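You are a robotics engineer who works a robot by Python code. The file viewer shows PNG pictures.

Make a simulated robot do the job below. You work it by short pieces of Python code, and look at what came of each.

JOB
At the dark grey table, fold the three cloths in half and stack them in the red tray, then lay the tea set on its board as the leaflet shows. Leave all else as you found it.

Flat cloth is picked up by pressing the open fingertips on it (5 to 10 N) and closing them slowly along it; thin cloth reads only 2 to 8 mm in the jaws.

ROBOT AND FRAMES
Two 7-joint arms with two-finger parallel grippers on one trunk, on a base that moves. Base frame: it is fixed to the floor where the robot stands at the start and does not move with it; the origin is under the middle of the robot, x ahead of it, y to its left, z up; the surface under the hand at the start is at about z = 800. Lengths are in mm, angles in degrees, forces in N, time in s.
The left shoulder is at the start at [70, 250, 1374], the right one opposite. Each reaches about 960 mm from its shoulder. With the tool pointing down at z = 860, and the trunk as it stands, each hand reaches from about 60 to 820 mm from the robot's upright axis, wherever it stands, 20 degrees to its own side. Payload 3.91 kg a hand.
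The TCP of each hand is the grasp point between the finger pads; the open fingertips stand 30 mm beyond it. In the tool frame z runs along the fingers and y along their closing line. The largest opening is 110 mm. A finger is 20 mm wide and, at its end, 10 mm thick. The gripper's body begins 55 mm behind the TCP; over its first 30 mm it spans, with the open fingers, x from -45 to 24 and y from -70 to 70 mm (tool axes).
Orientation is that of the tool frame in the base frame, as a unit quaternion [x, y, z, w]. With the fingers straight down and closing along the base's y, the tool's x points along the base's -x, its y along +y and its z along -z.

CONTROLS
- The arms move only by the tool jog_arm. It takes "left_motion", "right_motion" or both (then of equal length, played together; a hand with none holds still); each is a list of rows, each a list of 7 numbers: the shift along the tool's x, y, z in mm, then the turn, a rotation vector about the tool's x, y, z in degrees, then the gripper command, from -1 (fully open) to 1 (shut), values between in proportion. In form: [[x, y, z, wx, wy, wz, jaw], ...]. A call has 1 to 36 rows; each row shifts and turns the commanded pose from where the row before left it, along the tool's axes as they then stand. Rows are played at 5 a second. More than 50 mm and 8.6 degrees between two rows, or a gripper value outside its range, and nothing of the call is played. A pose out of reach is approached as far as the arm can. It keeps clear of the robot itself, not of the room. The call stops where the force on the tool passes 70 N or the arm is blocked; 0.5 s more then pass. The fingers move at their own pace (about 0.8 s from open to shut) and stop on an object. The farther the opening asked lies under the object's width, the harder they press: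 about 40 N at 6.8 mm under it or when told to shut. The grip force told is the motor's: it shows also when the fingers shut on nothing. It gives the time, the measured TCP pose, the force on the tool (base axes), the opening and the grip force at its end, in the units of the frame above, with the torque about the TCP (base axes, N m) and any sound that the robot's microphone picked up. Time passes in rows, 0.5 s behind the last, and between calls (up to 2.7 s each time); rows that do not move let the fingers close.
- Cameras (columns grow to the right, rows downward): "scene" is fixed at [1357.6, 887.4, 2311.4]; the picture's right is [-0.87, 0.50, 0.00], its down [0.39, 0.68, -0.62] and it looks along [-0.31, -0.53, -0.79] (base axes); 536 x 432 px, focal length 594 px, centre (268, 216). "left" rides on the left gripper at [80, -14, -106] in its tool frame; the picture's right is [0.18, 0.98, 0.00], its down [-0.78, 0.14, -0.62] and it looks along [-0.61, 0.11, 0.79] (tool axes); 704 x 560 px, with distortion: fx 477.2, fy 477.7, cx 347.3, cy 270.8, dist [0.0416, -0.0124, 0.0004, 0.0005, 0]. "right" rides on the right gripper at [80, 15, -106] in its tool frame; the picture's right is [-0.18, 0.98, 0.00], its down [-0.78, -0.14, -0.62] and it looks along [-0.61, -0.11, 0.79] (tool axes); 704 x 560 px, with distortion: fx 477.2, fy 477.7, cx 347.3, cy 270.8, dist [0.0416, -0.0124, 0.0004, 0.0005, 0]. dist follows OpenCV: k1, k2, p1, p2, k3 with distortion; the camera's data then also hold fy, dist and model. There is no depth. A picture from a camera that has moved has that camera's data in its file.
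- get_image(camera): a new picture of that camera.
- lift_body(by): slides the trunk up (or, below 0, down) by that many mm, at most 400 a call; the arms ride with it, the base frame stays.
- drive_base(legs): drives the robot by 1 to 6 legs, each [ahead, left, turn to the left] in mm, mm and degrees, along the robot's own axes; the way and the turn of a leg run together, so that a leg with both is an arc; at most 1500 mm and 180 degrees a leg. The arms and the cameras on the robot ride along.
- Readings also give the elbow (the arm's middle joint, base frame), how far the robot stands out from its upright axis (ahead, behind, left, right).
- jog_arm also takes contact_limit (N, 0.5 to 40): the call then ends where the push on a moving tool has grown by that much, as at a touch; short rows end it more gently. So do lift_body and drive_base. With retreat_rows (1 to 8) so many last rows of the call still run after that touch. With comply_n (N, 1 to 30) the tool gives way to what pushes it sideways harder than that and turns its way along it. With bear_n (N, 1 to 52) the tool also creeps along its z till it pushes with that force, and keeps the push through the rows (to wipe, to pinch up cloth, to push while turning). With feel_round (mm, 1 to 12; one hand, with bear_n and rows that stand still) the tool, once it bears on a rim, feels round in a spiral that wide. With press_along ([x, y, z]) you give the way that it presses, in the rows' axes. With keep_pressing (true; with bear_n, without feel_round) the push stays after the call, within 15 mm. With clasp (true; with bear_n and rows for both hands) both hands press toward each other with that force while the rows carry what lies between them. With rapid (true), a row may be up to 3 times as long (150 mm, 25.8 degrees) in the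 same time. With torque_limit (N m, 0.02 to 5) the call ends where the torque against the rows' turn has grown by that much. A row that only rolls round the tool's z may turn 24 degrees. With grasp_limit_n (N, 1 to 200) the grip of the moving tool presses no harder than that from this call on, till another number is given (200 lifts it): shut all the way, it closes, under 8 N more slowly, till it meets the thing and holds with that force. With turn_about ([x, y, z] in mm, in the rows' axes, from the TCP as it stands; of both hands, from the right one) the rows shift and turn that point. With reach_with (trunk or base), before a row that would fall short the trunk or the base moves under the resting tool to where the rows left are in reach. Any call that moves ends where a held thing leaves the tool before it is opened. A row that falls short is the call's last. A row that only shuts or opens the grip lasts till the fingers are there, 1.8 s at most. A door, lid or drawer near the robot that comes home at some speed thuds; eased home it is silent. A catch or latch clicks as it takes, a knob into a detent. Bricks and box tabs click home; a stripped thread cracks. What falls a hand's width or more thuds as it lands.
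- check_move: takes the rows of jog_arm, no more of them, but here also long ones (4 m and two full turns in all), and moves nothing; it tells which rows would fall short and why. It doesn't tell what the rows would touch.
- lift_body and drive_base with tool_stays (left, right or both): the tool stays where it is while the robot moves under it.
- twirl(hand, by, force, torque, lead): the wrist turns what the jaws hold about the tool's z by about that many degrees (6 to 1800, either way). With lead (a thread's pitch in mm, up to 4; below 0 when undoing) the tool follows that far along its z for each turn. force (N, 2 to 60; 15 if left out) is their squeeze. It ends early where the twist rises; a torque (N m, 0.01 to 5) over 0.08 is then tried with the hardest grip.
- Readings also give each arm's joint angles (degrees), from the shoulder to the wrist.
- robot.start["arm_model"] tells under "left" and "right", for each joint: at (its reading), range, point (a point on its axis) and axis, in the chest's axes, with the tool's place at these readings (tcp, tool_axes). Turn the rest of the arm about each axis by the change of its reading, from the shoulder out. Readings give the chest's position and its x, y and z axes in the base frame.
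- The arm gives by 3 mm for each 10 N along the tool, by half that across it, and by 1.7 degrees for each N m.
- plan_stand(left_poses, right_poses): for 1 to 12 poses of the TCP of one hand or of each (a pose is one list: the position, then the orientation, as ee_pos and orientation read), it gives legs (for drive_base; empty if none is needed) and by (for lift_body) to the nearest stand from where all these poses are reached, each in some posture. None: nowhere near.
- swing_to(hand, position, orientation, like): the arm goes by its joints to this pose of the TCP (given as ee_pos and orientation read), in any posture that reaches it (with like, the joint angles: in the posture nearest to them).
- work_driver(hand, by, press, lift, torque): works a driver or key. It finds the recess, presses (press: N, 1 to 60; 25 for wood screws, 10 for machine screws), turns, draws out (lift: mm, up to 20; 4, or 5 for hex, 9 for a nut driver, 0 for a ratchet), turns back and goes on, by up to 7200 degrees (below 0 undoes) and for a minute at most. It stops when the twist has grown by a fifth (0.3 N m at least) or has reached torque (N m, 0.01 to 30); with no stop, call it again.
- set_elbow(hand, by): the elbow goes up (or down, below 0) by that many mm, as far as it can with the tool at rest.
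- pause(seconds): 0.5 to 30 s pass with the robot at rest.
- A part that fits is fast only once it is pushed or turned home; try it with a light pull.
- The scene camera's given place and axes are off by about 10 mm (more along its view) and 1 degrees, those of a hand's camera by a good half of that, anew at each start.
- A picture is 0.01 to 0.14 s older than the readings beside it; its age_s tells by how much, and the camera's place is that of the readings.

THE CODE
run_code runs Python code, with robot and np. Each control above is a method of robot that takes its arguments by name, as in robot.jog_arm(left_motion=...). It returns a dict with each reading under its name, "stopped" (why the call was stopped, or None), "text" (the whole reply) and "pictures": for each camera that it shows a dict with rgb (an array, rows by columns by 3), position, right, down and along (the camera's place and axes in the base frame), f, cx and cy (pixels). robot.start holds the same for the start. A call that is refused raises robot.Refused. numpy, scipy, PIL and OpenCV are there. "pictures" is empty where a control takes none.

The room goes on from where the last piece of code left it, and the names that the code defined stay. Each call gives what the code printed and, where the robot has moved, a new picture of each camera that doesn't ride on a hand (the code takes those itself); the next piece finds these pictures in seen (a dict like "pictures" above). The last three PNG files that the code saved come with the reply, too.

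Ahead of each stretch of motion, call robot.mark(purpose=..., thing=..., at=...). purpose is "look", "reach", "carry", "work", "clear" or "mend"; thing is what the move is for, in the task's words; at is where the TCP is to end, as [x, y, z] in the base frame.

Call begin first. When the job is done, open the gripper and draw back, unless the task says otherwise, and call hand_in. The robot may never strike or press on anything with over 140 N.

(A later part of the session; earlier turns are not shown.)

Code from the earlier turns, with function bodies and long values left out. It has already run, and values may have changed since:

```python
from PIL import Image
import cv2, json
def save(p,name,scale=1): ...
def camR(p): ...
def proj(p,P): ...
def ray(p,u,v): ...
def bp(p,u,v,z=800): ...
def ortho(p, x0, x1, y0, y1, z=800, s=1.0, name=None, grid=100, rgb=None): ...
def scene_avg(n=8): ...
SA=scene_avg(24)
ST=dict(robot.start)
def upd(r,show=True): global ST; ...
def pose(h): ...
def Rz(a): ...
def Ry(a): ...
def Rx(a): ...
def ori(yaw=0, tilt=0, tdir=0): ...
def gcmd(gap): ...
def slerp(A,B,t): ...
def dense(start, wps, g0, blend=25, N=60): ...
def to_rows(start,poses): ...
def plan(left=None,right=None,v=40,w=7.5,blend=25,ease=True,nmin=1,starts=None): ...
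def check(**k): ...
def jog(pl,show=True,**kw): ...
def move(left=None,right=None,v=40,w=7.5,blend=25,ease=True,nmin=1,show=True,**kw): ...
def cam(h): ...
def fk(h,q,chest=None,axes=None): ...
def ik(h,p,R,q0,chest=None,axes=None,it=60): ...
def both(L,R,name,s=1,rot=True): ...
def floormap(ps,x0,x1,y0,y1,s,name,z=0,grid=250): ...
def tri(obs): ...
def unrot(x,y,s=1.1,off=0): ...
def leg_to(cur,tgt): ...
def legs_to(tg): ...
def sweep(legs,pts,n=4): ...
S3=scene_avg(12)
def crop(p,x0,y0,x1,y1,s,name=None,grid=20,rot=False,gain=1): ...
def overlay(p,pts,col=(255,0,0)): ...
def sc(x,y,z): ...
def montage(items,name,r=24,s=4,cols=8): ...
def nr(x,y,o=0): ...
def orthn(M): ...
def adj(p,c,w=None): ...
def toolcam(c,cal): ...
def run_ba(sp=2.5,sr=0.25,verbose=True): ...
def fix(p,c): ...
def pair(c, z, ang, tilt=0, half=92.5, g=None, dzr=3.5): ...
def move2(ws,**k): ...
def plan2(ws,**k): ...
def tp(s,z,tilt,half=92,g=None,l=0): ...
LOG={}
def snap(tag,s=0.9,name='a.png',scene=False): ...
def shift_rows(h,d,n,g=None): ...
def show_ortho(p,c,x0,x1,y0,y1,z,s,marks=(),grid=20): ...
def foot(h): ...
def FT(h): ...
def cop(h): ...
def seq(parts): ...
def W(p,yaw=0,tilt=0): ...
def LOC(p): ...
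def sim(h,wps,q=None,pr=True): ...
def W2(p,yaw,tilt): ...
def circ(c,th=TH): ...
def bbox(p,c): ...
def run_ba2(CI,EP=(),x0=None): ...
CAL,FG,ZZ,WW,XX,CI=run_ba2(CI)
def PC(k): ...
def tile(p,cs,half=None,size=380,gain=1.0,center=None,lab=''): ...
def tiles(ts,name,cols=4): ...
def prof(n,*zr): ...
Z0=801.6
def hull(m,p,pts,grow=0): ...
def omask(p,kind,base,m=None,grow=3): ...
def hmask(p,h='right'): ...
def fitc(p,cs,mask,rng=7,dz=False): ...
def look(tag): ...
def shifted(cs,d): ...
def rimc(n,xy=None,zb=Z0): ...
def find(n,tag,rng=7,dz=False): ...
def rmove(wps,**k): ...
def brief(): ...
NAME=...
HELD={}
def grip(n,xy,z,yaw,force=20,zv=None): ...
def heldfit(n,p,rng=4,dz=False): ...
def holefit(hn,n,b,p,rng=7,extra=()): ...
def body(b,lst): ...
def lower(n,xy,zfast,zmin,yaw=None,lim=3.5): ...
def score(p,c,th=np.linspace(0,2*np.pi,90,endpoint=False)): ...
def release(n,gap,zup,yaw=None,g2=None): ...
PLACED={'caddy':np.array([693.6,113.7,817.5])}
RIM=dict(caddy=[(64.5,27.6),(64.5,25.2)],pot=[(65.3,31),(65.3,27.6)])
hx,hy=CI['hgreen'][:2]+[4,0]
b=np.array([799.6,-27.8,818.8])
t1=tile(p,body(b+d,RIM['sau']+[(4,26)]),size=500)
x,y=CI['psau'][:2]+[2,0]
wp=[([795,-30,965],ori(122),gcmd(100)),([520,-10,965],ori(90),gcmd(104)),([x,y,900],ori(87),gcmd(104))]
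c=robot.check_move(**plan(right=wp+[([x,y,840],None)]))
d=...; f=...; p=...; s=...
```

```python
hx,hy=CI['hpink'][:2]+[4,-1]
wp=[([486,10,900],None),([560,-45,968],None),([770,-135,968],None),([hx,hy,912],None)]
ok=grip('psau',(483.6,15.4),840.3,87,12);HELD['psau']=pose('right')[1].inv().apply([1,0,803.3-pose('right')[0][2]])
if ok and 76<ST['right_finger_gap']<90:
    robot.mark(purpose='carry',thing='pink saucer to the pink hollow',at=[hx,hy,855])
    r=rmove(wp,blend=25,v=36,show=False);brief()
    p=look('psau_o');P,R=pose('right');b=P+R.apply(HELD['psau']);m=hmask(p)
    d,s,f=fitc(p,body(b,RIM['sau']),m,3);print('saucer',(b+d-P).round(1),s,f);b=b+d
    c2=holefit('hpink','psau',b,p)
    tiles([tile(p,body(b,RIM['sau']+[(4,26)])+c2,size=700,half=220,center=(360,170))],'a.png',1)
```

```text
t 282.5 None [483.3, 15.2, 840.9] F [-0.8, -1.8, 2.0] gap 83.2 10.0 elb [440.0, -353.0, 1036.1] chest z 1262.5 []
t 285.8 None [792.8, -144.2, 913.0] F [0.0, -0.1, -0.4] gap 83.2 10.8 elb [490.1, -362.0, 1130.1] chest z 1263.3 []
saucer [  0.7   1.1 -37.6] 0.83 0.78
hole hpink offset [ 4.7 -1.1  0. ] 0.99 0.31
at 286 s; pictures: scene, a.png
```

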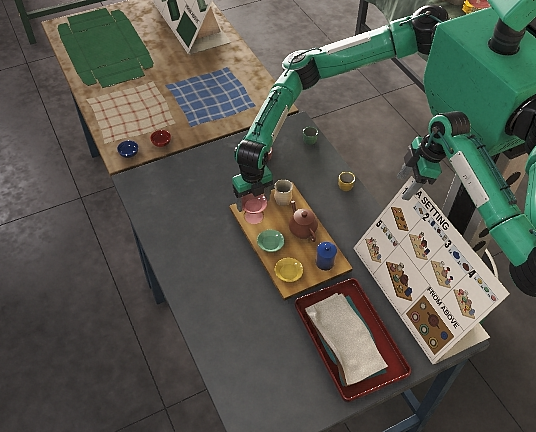

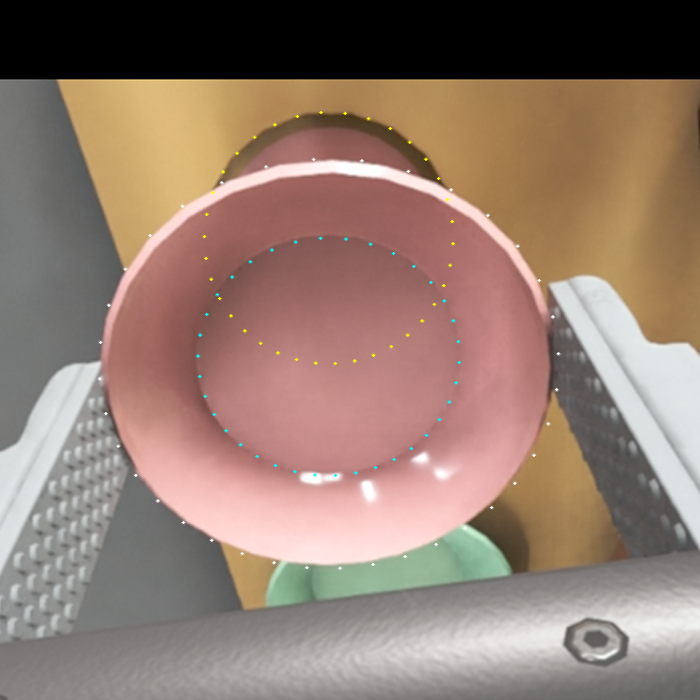

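```python
lower('psau',(791.6,-145.9),864,848,87,lim=3.5)
```

```text
pre [ 791.8 -145.4  863.7] [0.1, -0.3, -0.6]
t 288.5 stopped in row 5 (right hand): the force on the tool changed by as much as was asked; the commanded pose now lies on the row's line, as far along as the tool got [792.1, -145.6, 857.1] F [-0.1, 0.2, 0.3] gap 83.2 10.7 elb [484.1, -352.0, 1104.9] chest z 1263.2 ["stopped in row 5 (right hand): the force on the tool changed by as much as was asked; the commanded pose now lies on the row's line, as far along as the tool got"]
torque [0.0, 0.01, -0.01]
at 288 s; pictures: scene
```

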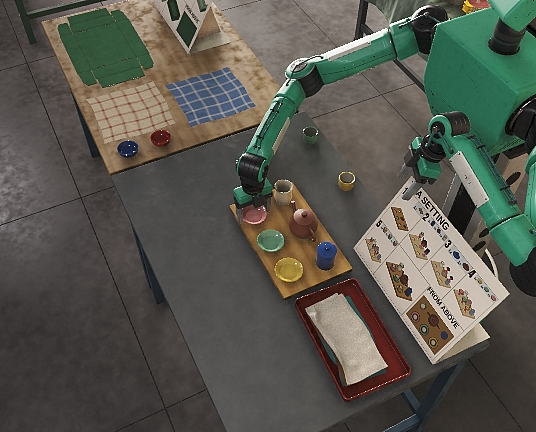

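```python
release('psau',98,920)
p=look('psau_r');b=np.array([792.6,-145.4,818.5]);d,s,f=fitc(p,body(b,RIM['sau']),hmask(p),5);print('saucer',(b+d).round(1),s,f);PLACED['psau']=b+d
t1=tile(p,body(b+d,RIM['sau']+[(4,26)]),size=500)
for n in('ysau','gsau','psau'):
    keep=dict(ST);ST.update(LOG[n+'_r'][3]);q=fix(LOG[n+'_r'][1],'R');mm=hmask(q);ST.update(keep)
    d,s,f=fitc(q,body(PLACED[n],RIM['sau']),mm,3,True);bb=PLACED[n]+d
    d2,s2,f=fitc(q,body(bb,[(4,26.3)]),mm,3);print(n,bb.round(1),s,'well off rim centre',d2.round(1),s2)
x,y=CI['ycup'][:2]+[3,0.5]
wp=[([780,-143,962],None,gcmd(90)),([500,-120,962],None,gcmd(76)),([x,y,912],None,gcmd(76))]
robot.mark(purpose='reach',thing='yellow cup',at=[x,y,853])
r=rmove(wp,blend=30,v=40,show=False,);brief()
p=look('ycup_h');b0=np.array([*CI['ycup'][:2],Z0+1.5]);m=hmask(p)
for ro in (26.5,27,27.5):
  for ri in (23,23.7,24.4):
    d,s,f=fitc(p,body(b0,[(42,ro),(42,ri)]),m,6);print(ro,ri,d.round(1),s,end=' | ')
d,s,f=fitc(p,body(b0,[(42,27)]),m,6);print(b0+d,s,f);bg=b0+d
tiles([t1,tile(p,body(b0+d,[(42,27),(14,26)]),size=500)],'a.png',2)
```

```text
t 290.2 None [792.0, -145.1, 920.2] F [-0.1, 0.0, -0.1] gap 98.0 0.1 elb [488.0, -363.9, 1129.1] chest z 1263.2 []
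saucer [ 793.3 -145.   818.5] 1.06 0.92
ysau [806.2  89.8 816.5] 1.08 well off rim centre [0.2 0.1 0. ] 0.52
gsau [799.5 -27.2 816.6] 1.12 well off rim centre [0.4 0.7 0. ] 0.49
psau [ 793.7 -144.4  816.3] 1.12 well off rim centre [2.2 0.5 0. ] 0.49
t 293.5 None [458.5, -115.6, 911.2] F [-0.1, 0.3, 0.0] gap 77.1 0.1 elb [372.1, -477.0, 1090.1] chest z 1262.9 []
26.5 23 [2.3 0.4 0. ] 0.96 | 26.5 23.7 [ 2.  -0.7  0. ] 0.91 | 26.5 24.4 [2.2 0.5 0. ] 0.89 | 27 23 [2.4 0.4 0. ] 0.95 | 27 23.7 [ 2.1 -0.5  0. ] 0.93 | 27 24.4 [2.4 0.5 0. ] 0.88 | 27.5 23 [ 2.3 -0.   0. ] 0.87 | 27.5 23.7 [ 2.5 -0.5  0. ] 0.86 | 27.5 24.4 [ 2.6 -0.1  0. ] 0.8 | [ 457.00187784 -117.25079736  803.1       ] 0.97 1.0
at 294 s; pictures: scene, a.png
```

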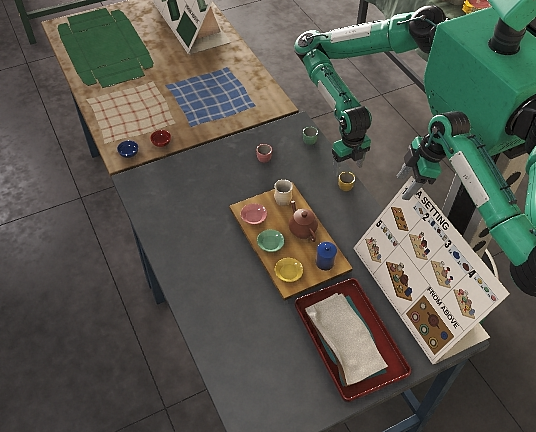

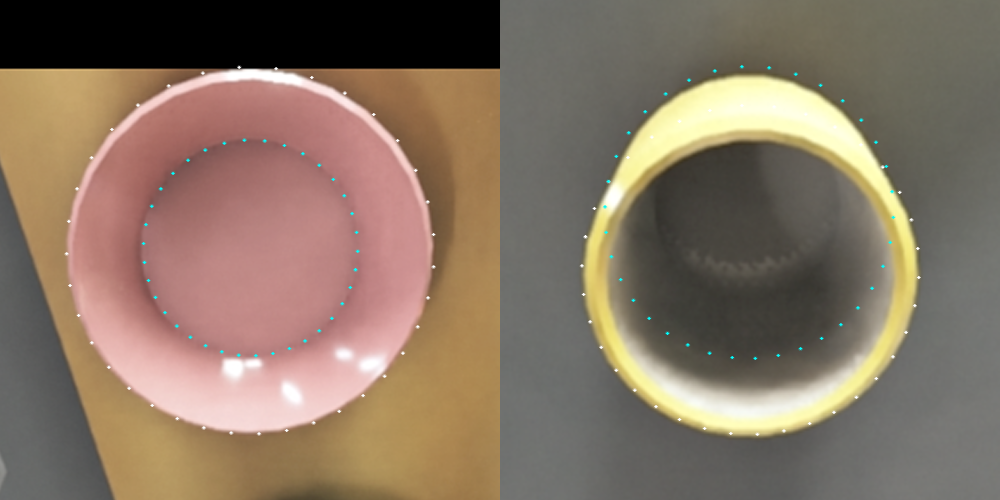

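```python
RIM['cup']=[(42,26.8),(42,23.1)]
def cup_carry(n,sn,xy,wp,yaw=87):
    ok=grip(n,(xy[0]-1,xy[1]),853.5,87,12);HELD[n]=pose('right')[1].inv().apply([1,0,802.8-pose('right')[0][2]])
    if not(ok and 46<ST['right_finger_gap']<58): return
    hx,hy=PLACED[sn][:2]
    robot.mark(purpose='carry',thing=NAME[n]+' onto its saucer',at=[hx,hy,873])
    r=rmove(wp+[([hx-1,hy,925],ori(yaw))],blend=30,v=38,show=False);brief()
    p=look(n+'_o');P,R=pose('right');b=P+R.apply(HELD[n]);m=hmask(p)
    d,s,f=fitc(p,body(b,RIM['cup']),m,2.5);print('cup',(b+d-P).round(1),s,f);b=b+d
    m=omask(p,'cup',b,m,4);d2,s,f=fitc(p,body(PLACED[sn],RIM['sau']),m,3);bs=PLACED[sn]+d2;print('saucer',bs.round(1),s,f)
    tiles([tile(p,body(b,RIM['cup'])+body(bs,RIM['sau']),size=600,half=220,center=(360,170))],'a.png',1)
    return bs[:2]-(b-P)[:2]
for n in('ysau','gsau','psau'): PLACED[n]=np.array(dict(ysau=[806.2,89.8,816.5],gsau=[799.5,-27.4,816.6],psau=[793.4,-144.6,816.4])[n])
T=cup_carry('ycup','ysau',(457.1,-116.7),[([460,-115,915],None),([560,-60,980],None),([795,84,980],None)]);print(T)
```

```text
t 297.0 None [455.3, -116.5, 853.8] F [-0.1, 0.0, 0.0] gap 51.9 11.7 elb [357.1, -474.1, 1068.1] chest z 1262.9 []
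t 300.5 None [805.7, 90.1, 924.2] F [0.0, 0.2, -0.4] gap 51.9 11.1 elb [535.1, -166.0, 1141.1] chest z 1263.1 []
cup [  1.    0.6 -51. ] 0.87 0.74
saucer [806.4  90.  816.5] 0.98 0.5
[805.35075145  89.35465818]
at 300 s; pictures: scene, a.png
```

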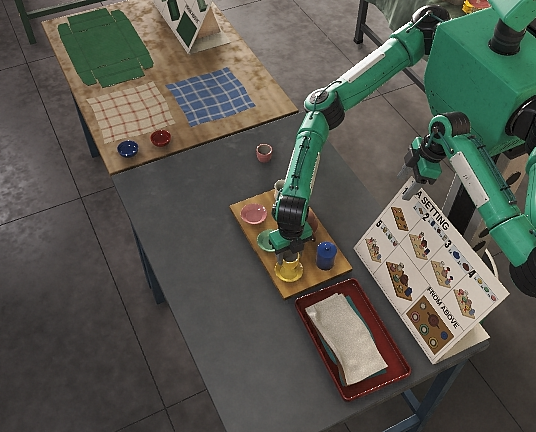

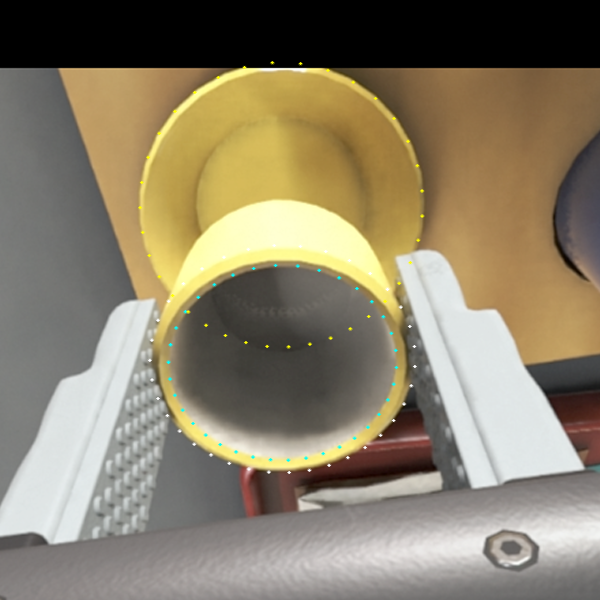

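```python
def cup_down(n,T,yaw=87):
    lower(n,T,882,864,yaw,lim=3.5)
    z=pose('right')[0][2]
    if not(ST['stopped'] and 869<z<877): print('CHECK',z);return None
    release(n,72,935)
    p=look(n+'_r');b=np.array([T[0]+1,T[1],z-51.5]);d,s,f=fitc(p,body(b,RIM['cup']),hmask(p),4);PLACED[n]=b+d;print(n,(b+d).round(1),s,f)
    return tile(p,body(b+d,RIM['cup'])+body(PLACED[n[0]+'sau'],RIM['sau']),size=500)
def cup_hover(n,wp,off=(2.5,0)):
    x,y=CI[n][:2]+off
    robot.mark(purpose='reach',thing=NAME[n],at=[x,y,853])
    r=rmove(wp+[([x,y,912],ori(87),gcmd(76))],blend=40,v=42,show=False);brief()
    p=look(n+'_h');b0=np.array([*CI[n][:2],Z0+1.2]);d,s,f=fitc(p,body(b0,RIM['cup']),hmask(p),6);print(n,(b0+d).round(1),s,f)
    return (b0+d)[:2],tile(p,body(b0+d,RIM['cup']),size=500)
t1=cup_down('ycup',T)
if t1 is not None:
    xy,t2=cup_hover('gcup',[([790,60,965],None,gcmd(76)),([490,-310,965],None,None)]);tiles([t1,t2],'a.png',2)
```

```text
pre [805.5  88.3 881.8] [0.0, 0.1, -0.7]
t 303.9 stopped in row 5 (right hand): the force on the tool changed by as much as was asked; the commanded pose now lies on the row's line, as far along as the tool got [805.1, 88.7, 875.2] F [0.0, 0.4, 0.8] gap 51.9 11.0 elb [526.1, -156.9, 1119.2] chest z 1263.1 ["stopped in row 5 (right hand): the force on the tool changed by as much as was asked; the commanded pose now lies on the row's line, as far along as the tool got"]
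torque [0.0, -0.02, 0.0]
t 305.6 None [804.5, 88.9, 935.1] F [-0.1, 0.0, 0.0] gap 71.9 0.1 elb [535.0, -172.1, 1141.0] chest z 1263.1 []
ycup [805.8  90.  823.7] 0.91 1.0
t 309.9 None [447.3, -360.1, 911.7] F [0.0, 0.1, 0.2] gap 75.7 0.0 elb [179.0, -587.0, 1227.0] chest z 1263.1 []
gcup [ 443.9 -360.7  802.8] 0.9 1.0
at 310 s; pictures: scene, a.png
```

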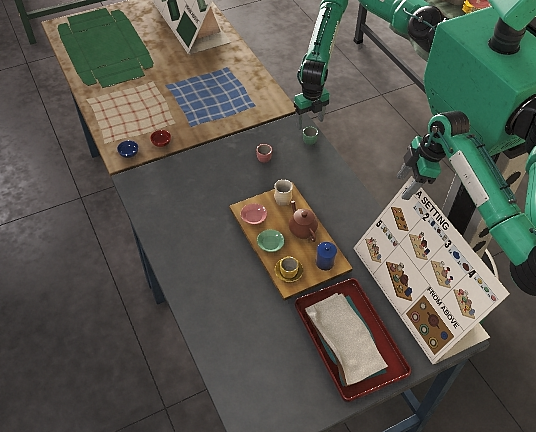

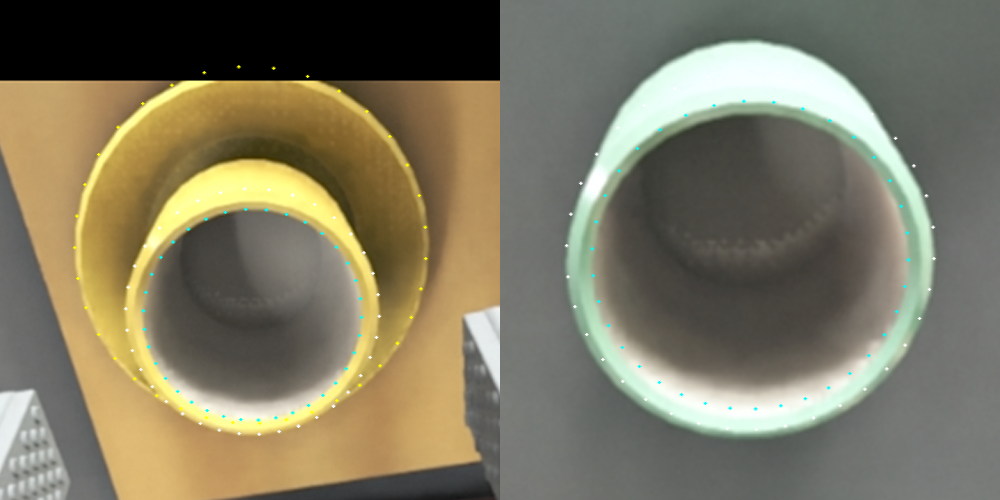

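```python
T=cup_carry('gcup','gsau',(443.9,-359.0),[([447,-357,915],None),([540,-270,980],None),([790,-36,980],None)]);print(T)
```

```text
t 313.0 None [442.9, -359.6, 853.8] F [0.1, 0.1, 0.0] gap 53.1 10.4 elb [191.1, -583.0, 1204.1] chest z 1263.1 []
t 317.6 None [798.1, -27.1, 923.9] F [0.2, 0.1, -0.5] gap 53.1 10.0 elb [519.0, -275.9, 1125.0] chest z 1263.3 []
cup [  0.8  -1.2 -51. ] 0.73 0.75
saucer [799.8 -28.4 816.6] 1.02 0.48
[798.96746103 -27.16364094]
at 318 s; pictures: scene, a.png
```

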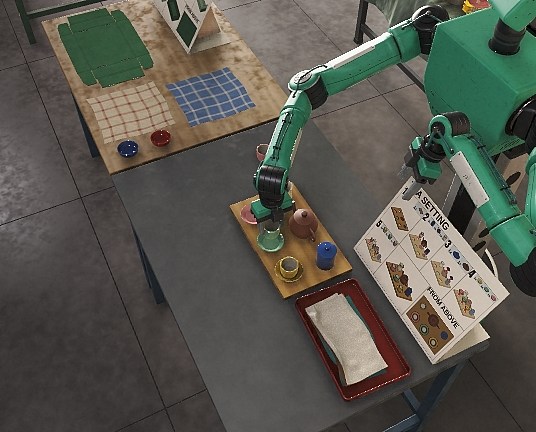

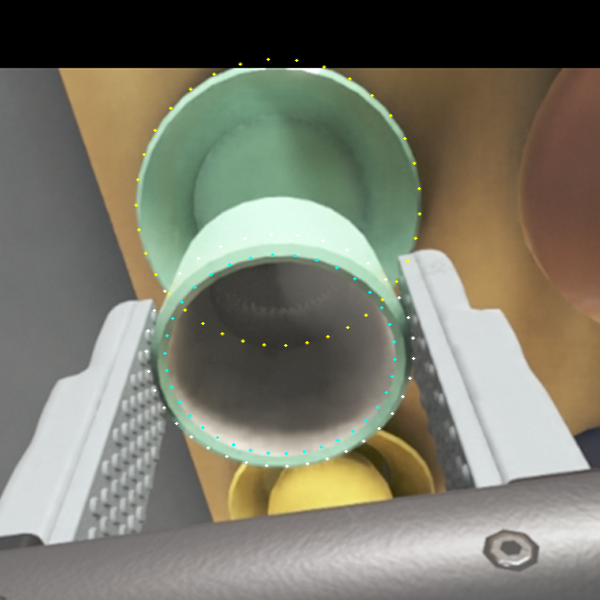

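```python
t1=cup_down('gcup',np.array([798.8,-27.9]))
if t1 is not None:
    xy,t2=cup_hover('pcup',[([790,-50,958],None,gcmd(76)),([655,-310,958],None,None)],off=(1.5,0));tiles([t1,t2],'a.png',2)
```

```text
pre [798.2 -28.2 881.5] [-0.1, 0.0, -0.5]
t 320.3 stopped in row 5 (right hand): the force on the tool changed by as much as was asked; the commanded pose now lies on the row's line, as far along as the tool got [798.2, -27.2, 875.3] F [0.2, 0.0, 0.2] gap 53.1 10.4 elb [514.0, -268.9, 1107.1] chest z 1262.7 ["stopped in row 5 (right hand): the force on the tool changed by as much as was asked; the commanded pose now lies on the row's line, as far along as the tool got"]
torque [0.0, 0.07, 0.0]
t 322.0 None [798.2, -27.8, 935.4] F [0.2, 0.1, -0.1] gap 71.9 0.2 elb [521.1, -279.9, 1130.0] chest z 1262.7 []
gcup [799.6 -28.7 823.8] 0.86 1.0
t 325.2 None [628.1, -361.9, 912.0] F [0.2, 0.1, 0.0] gap 75.1 0.0 elb [306.9, -543.2, 1155.9] chest z 1262.8 []
pcup [ 629.3 -363.9  802.8] 0.89 1.0
at 325 s; pictures: scene, a.png
```

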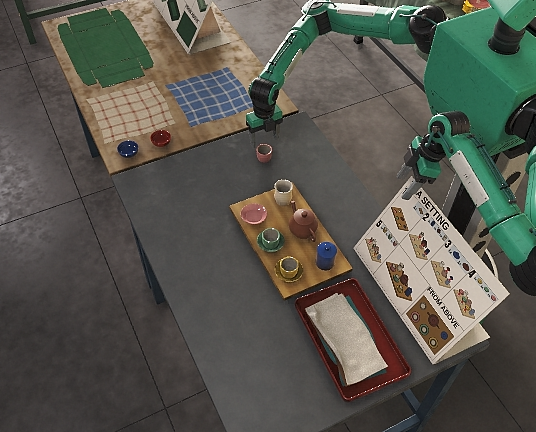

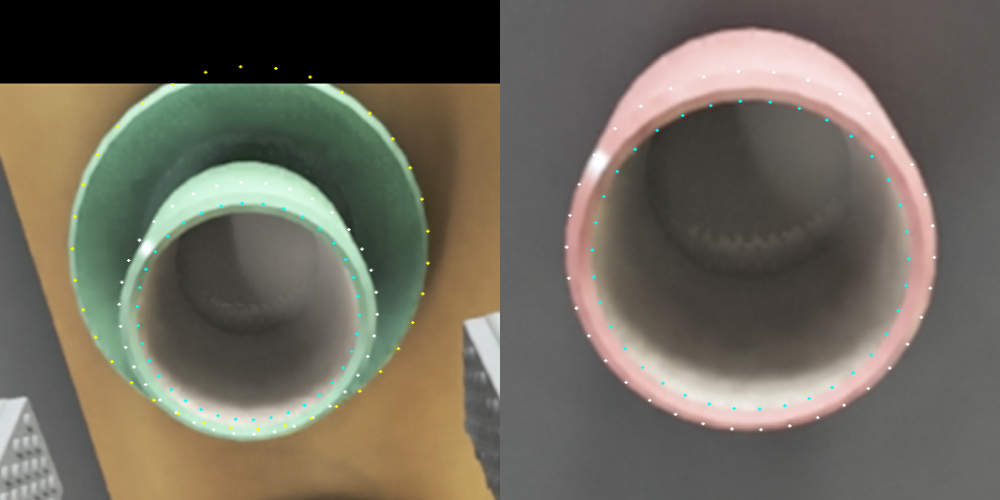

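```python
T=cup_carry('pcup','psau',(629.3,-363.7),[([632,-362,915],None),([780,-255,938],None),([791,-170,936],None)]);print(T)
```

```text
t 328.3 None [628.5, -363.7, 853.1] F [0.3, 0.0, 0.1] gap 51.9 11.1 elb [309.1, -535.1, 1134.1] chest z 1262.8 []
t 331.5 None [792.4, -145.1, 926.3] F [0.2, 0.2, -0.5] gap 51.9 10.7 elb [486.8, -363.0, 1124.9] chest z 1262.0 []
cup [  1.    0.1 -50.3] 0.78 0.74
saucer [ 793.7 -144.9  816.4] 1.03 0.48
[ 792.66965694 -145.03071661]
at 332 s; pictures: scene, a.png
```

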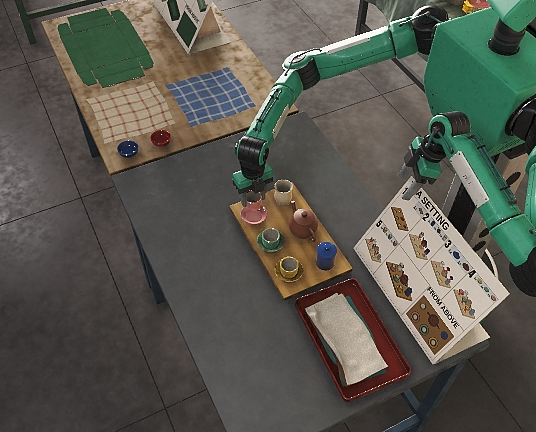

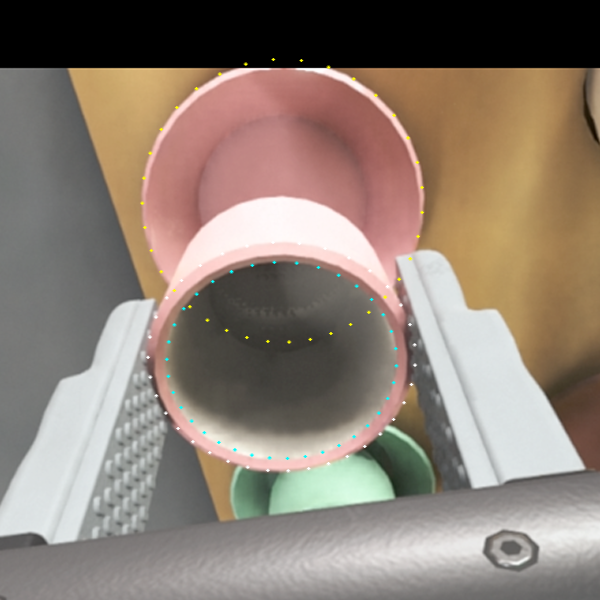

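```python
t1=cup_down('pcup',T)
if t1 is not None:
    robot.mark(purpose='clear',thing='tea set',at=[560,-320,1010])
    pl=plan(right=[([785,-160,985],None,-1),([560,-320,1010],None,-1)],blend=35)
    n=len(pl['right_motion']);pl['left_motion']=[[0,0,0,0,0,0,-1]]*n
    r=jog(pl)
    L,R=cam('left'),cam('right');S=scene_avg(12);LOG['final']=(L,R,S,dict(ST))
    Image.fromarray(np.rot90(L['rgb'],2)[240:]).resize((1549,704),Image.LANCZOS).save('a.png')
    crop(S,215,165,425,410,5,'b.png',0);tiles([t1],'c.png',1)
```

```text
pre [ 792.5 -144.5  881.5] [0.3, 0.2, -0.6]
t 334.5 stopped in row 6 (right hand): the force on the tool changed by as much as was asked; the commanded pose now lies on the row's line, as far along as the tool got [792.6, -145.0, 872.7] F [0.1, 0.1, 0.3] gap 51.9 10.6 elb [484.1, -352.0, 1106.1] chest z 1263.5 ["stopped in row 6 (right hand): the force on the tool changed by as much as was asked; the commanded pose now lies on the row's line, as far along as the tool got"]
torque [0.0, 0.0, 0.0]
t 336.2 None [792.1, -145.0, 935.3] F [-0.2, 0.0, 0.2] gap 71.9 0.0 elb [489.0, -363.1, 1130.0] chest z 1263.5 []
pcup [ 793.2 -146.9  821.2] 0.85 1.0
t 339.2 stopped: None | base [97.8, 63.2, -3.1] out [550.0, 290.0, 610.0, 700.0] chest [101.0, 63.3, 1263.1]
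  left [526.2, 192.4, 1169.7] [0.24, 0.958, -0.038, 0.15] F [0.2, 0.3, -0.6] gap 109.6 g 0.1 elb [481.0, 573.0, 1238.9] q [83.4, 46.6, -64.5, 137.6, 85.7, -99.5, 62.9]
  right [560.5, -321.0, 1007.9] [-0.688, 0.726, 0.002, 0.001] F [-0.3, 0.0, 0.1] gap 109.9 g 0.1 elb [276.2, -563.1, 1188.1] q [58.9, 69.0, -63.7, 118.5, 79.3, -92.1, -43.1]
  TEXT: ["left joints allow a turn about the tool's z of: [230.0, -110.0]", "right joints allow a turn about the tool's z of: [210.0, -130.0]"]
at 339 s; pictures: scene, a.png, b.png, c.png
```

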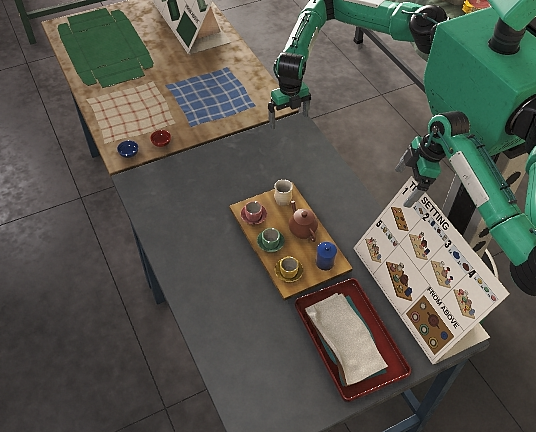

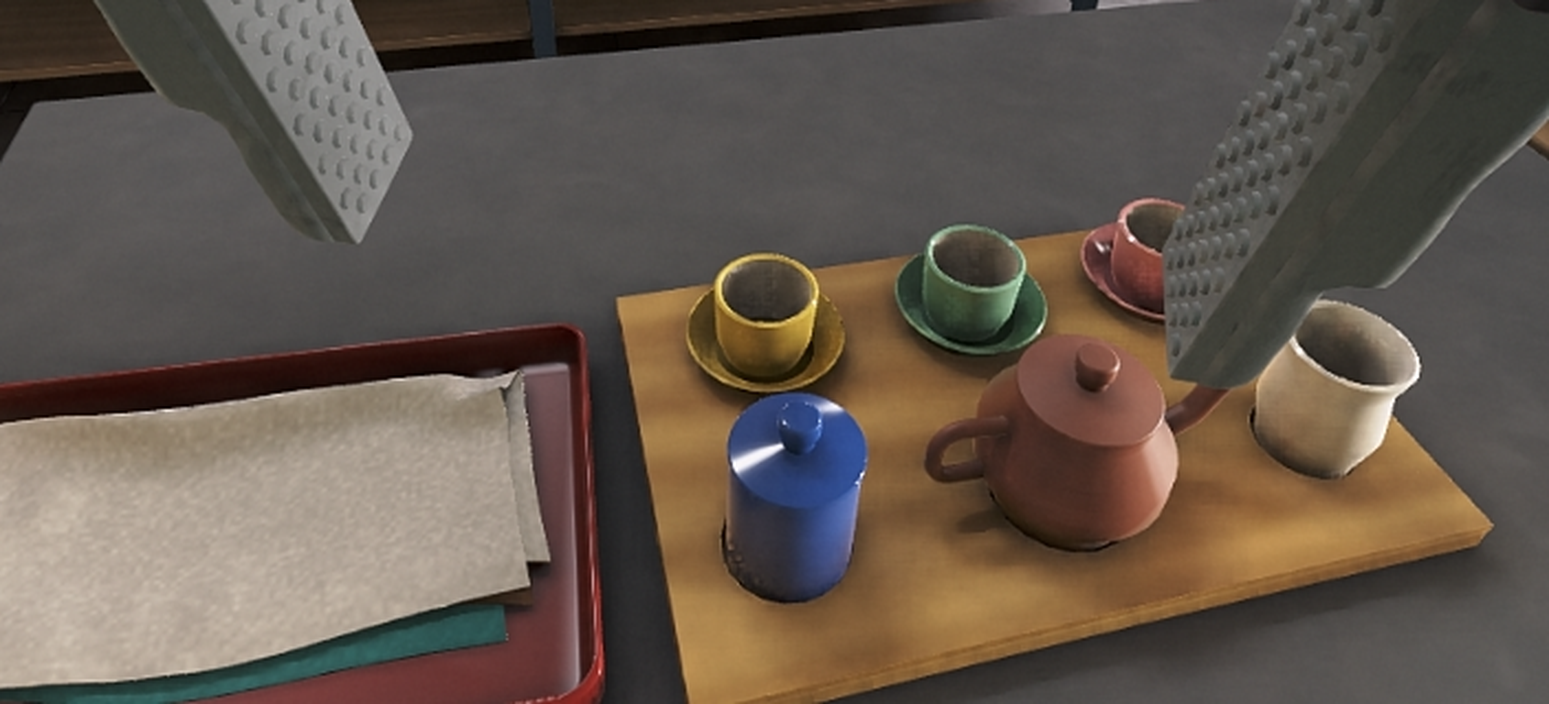

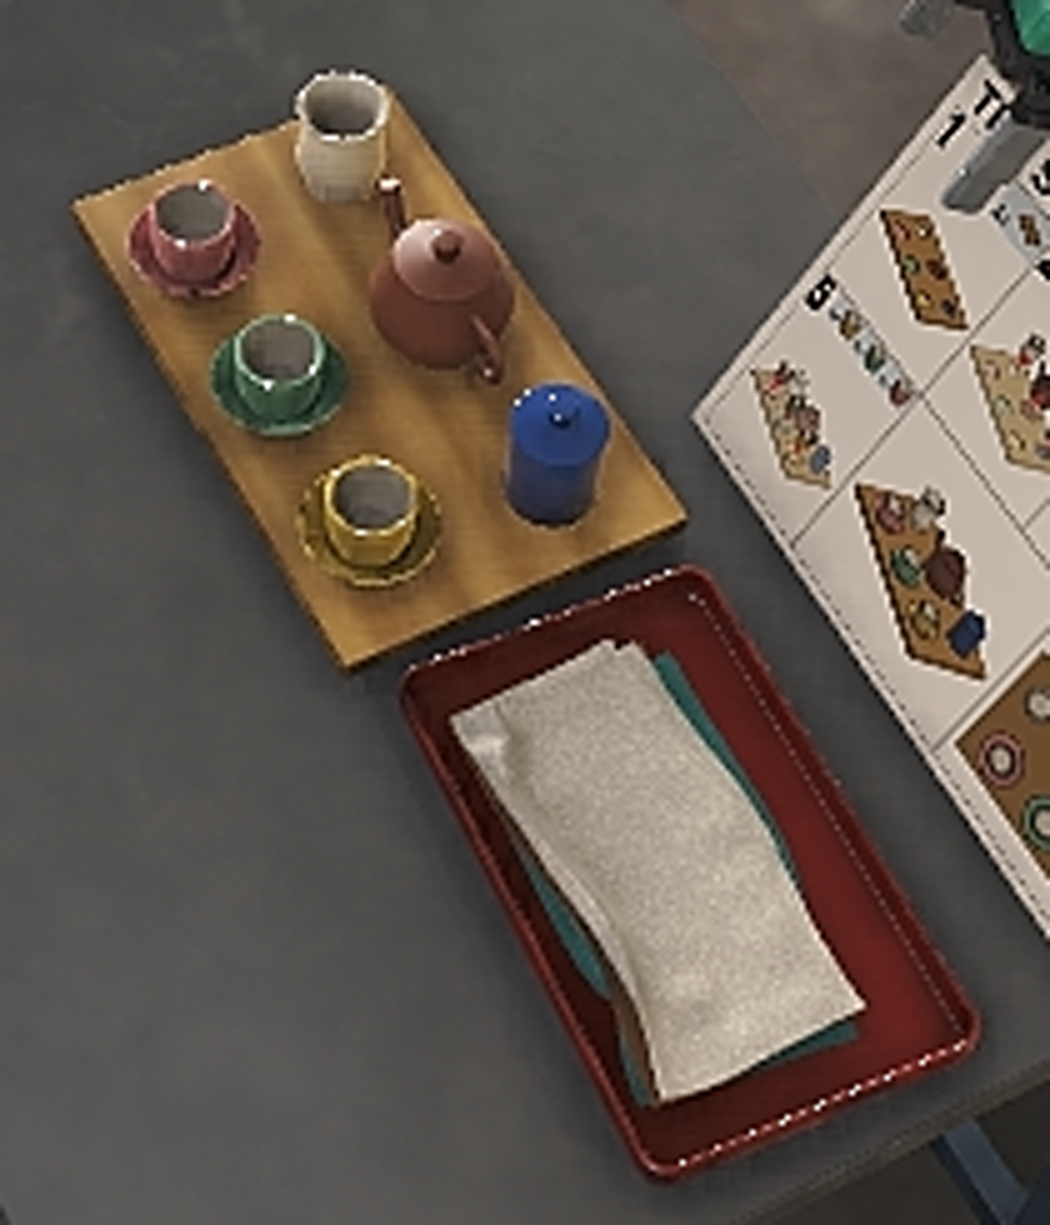

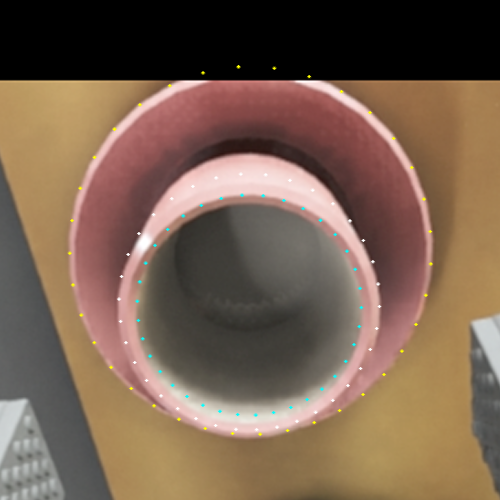

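```python
d=np.abs(S['rgb'].astype(int)-SA['rgb']).max(2).clip(0,60)*4
d2=np.abs(S['rgb'].astype(int)-S3['rgb']).max(2).clip(0,60)*4
Image.fromarray(np.hstack([d,d2]).astype(np.uint8)).resize((1500,604),Image.LANCZOS).save('a.png')
Sf=fix(S,'S')
for nm,a,b in (('near corner',(348.1,251.1),(353.4,247.8)),('far corner',(430.8,366.8),(433.6,364.0))): print(nm,(bp(Sf,*b,803)-bp(Sf,*a,803)).round())
```

```text
near corner [-21.  -2.   0.]
far corner [-12.  -3.   0.]
at 339 s; pictures: a.png
```

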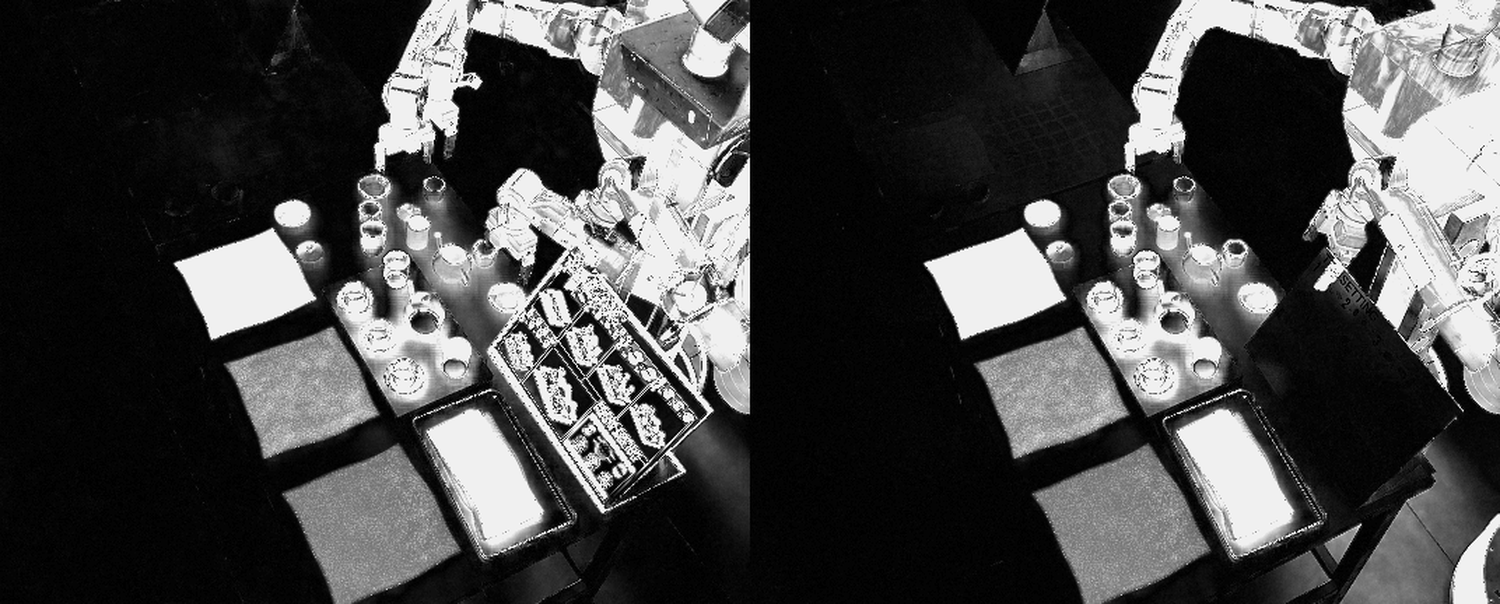

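Request:
hand_in()

```text
Handed in.
```

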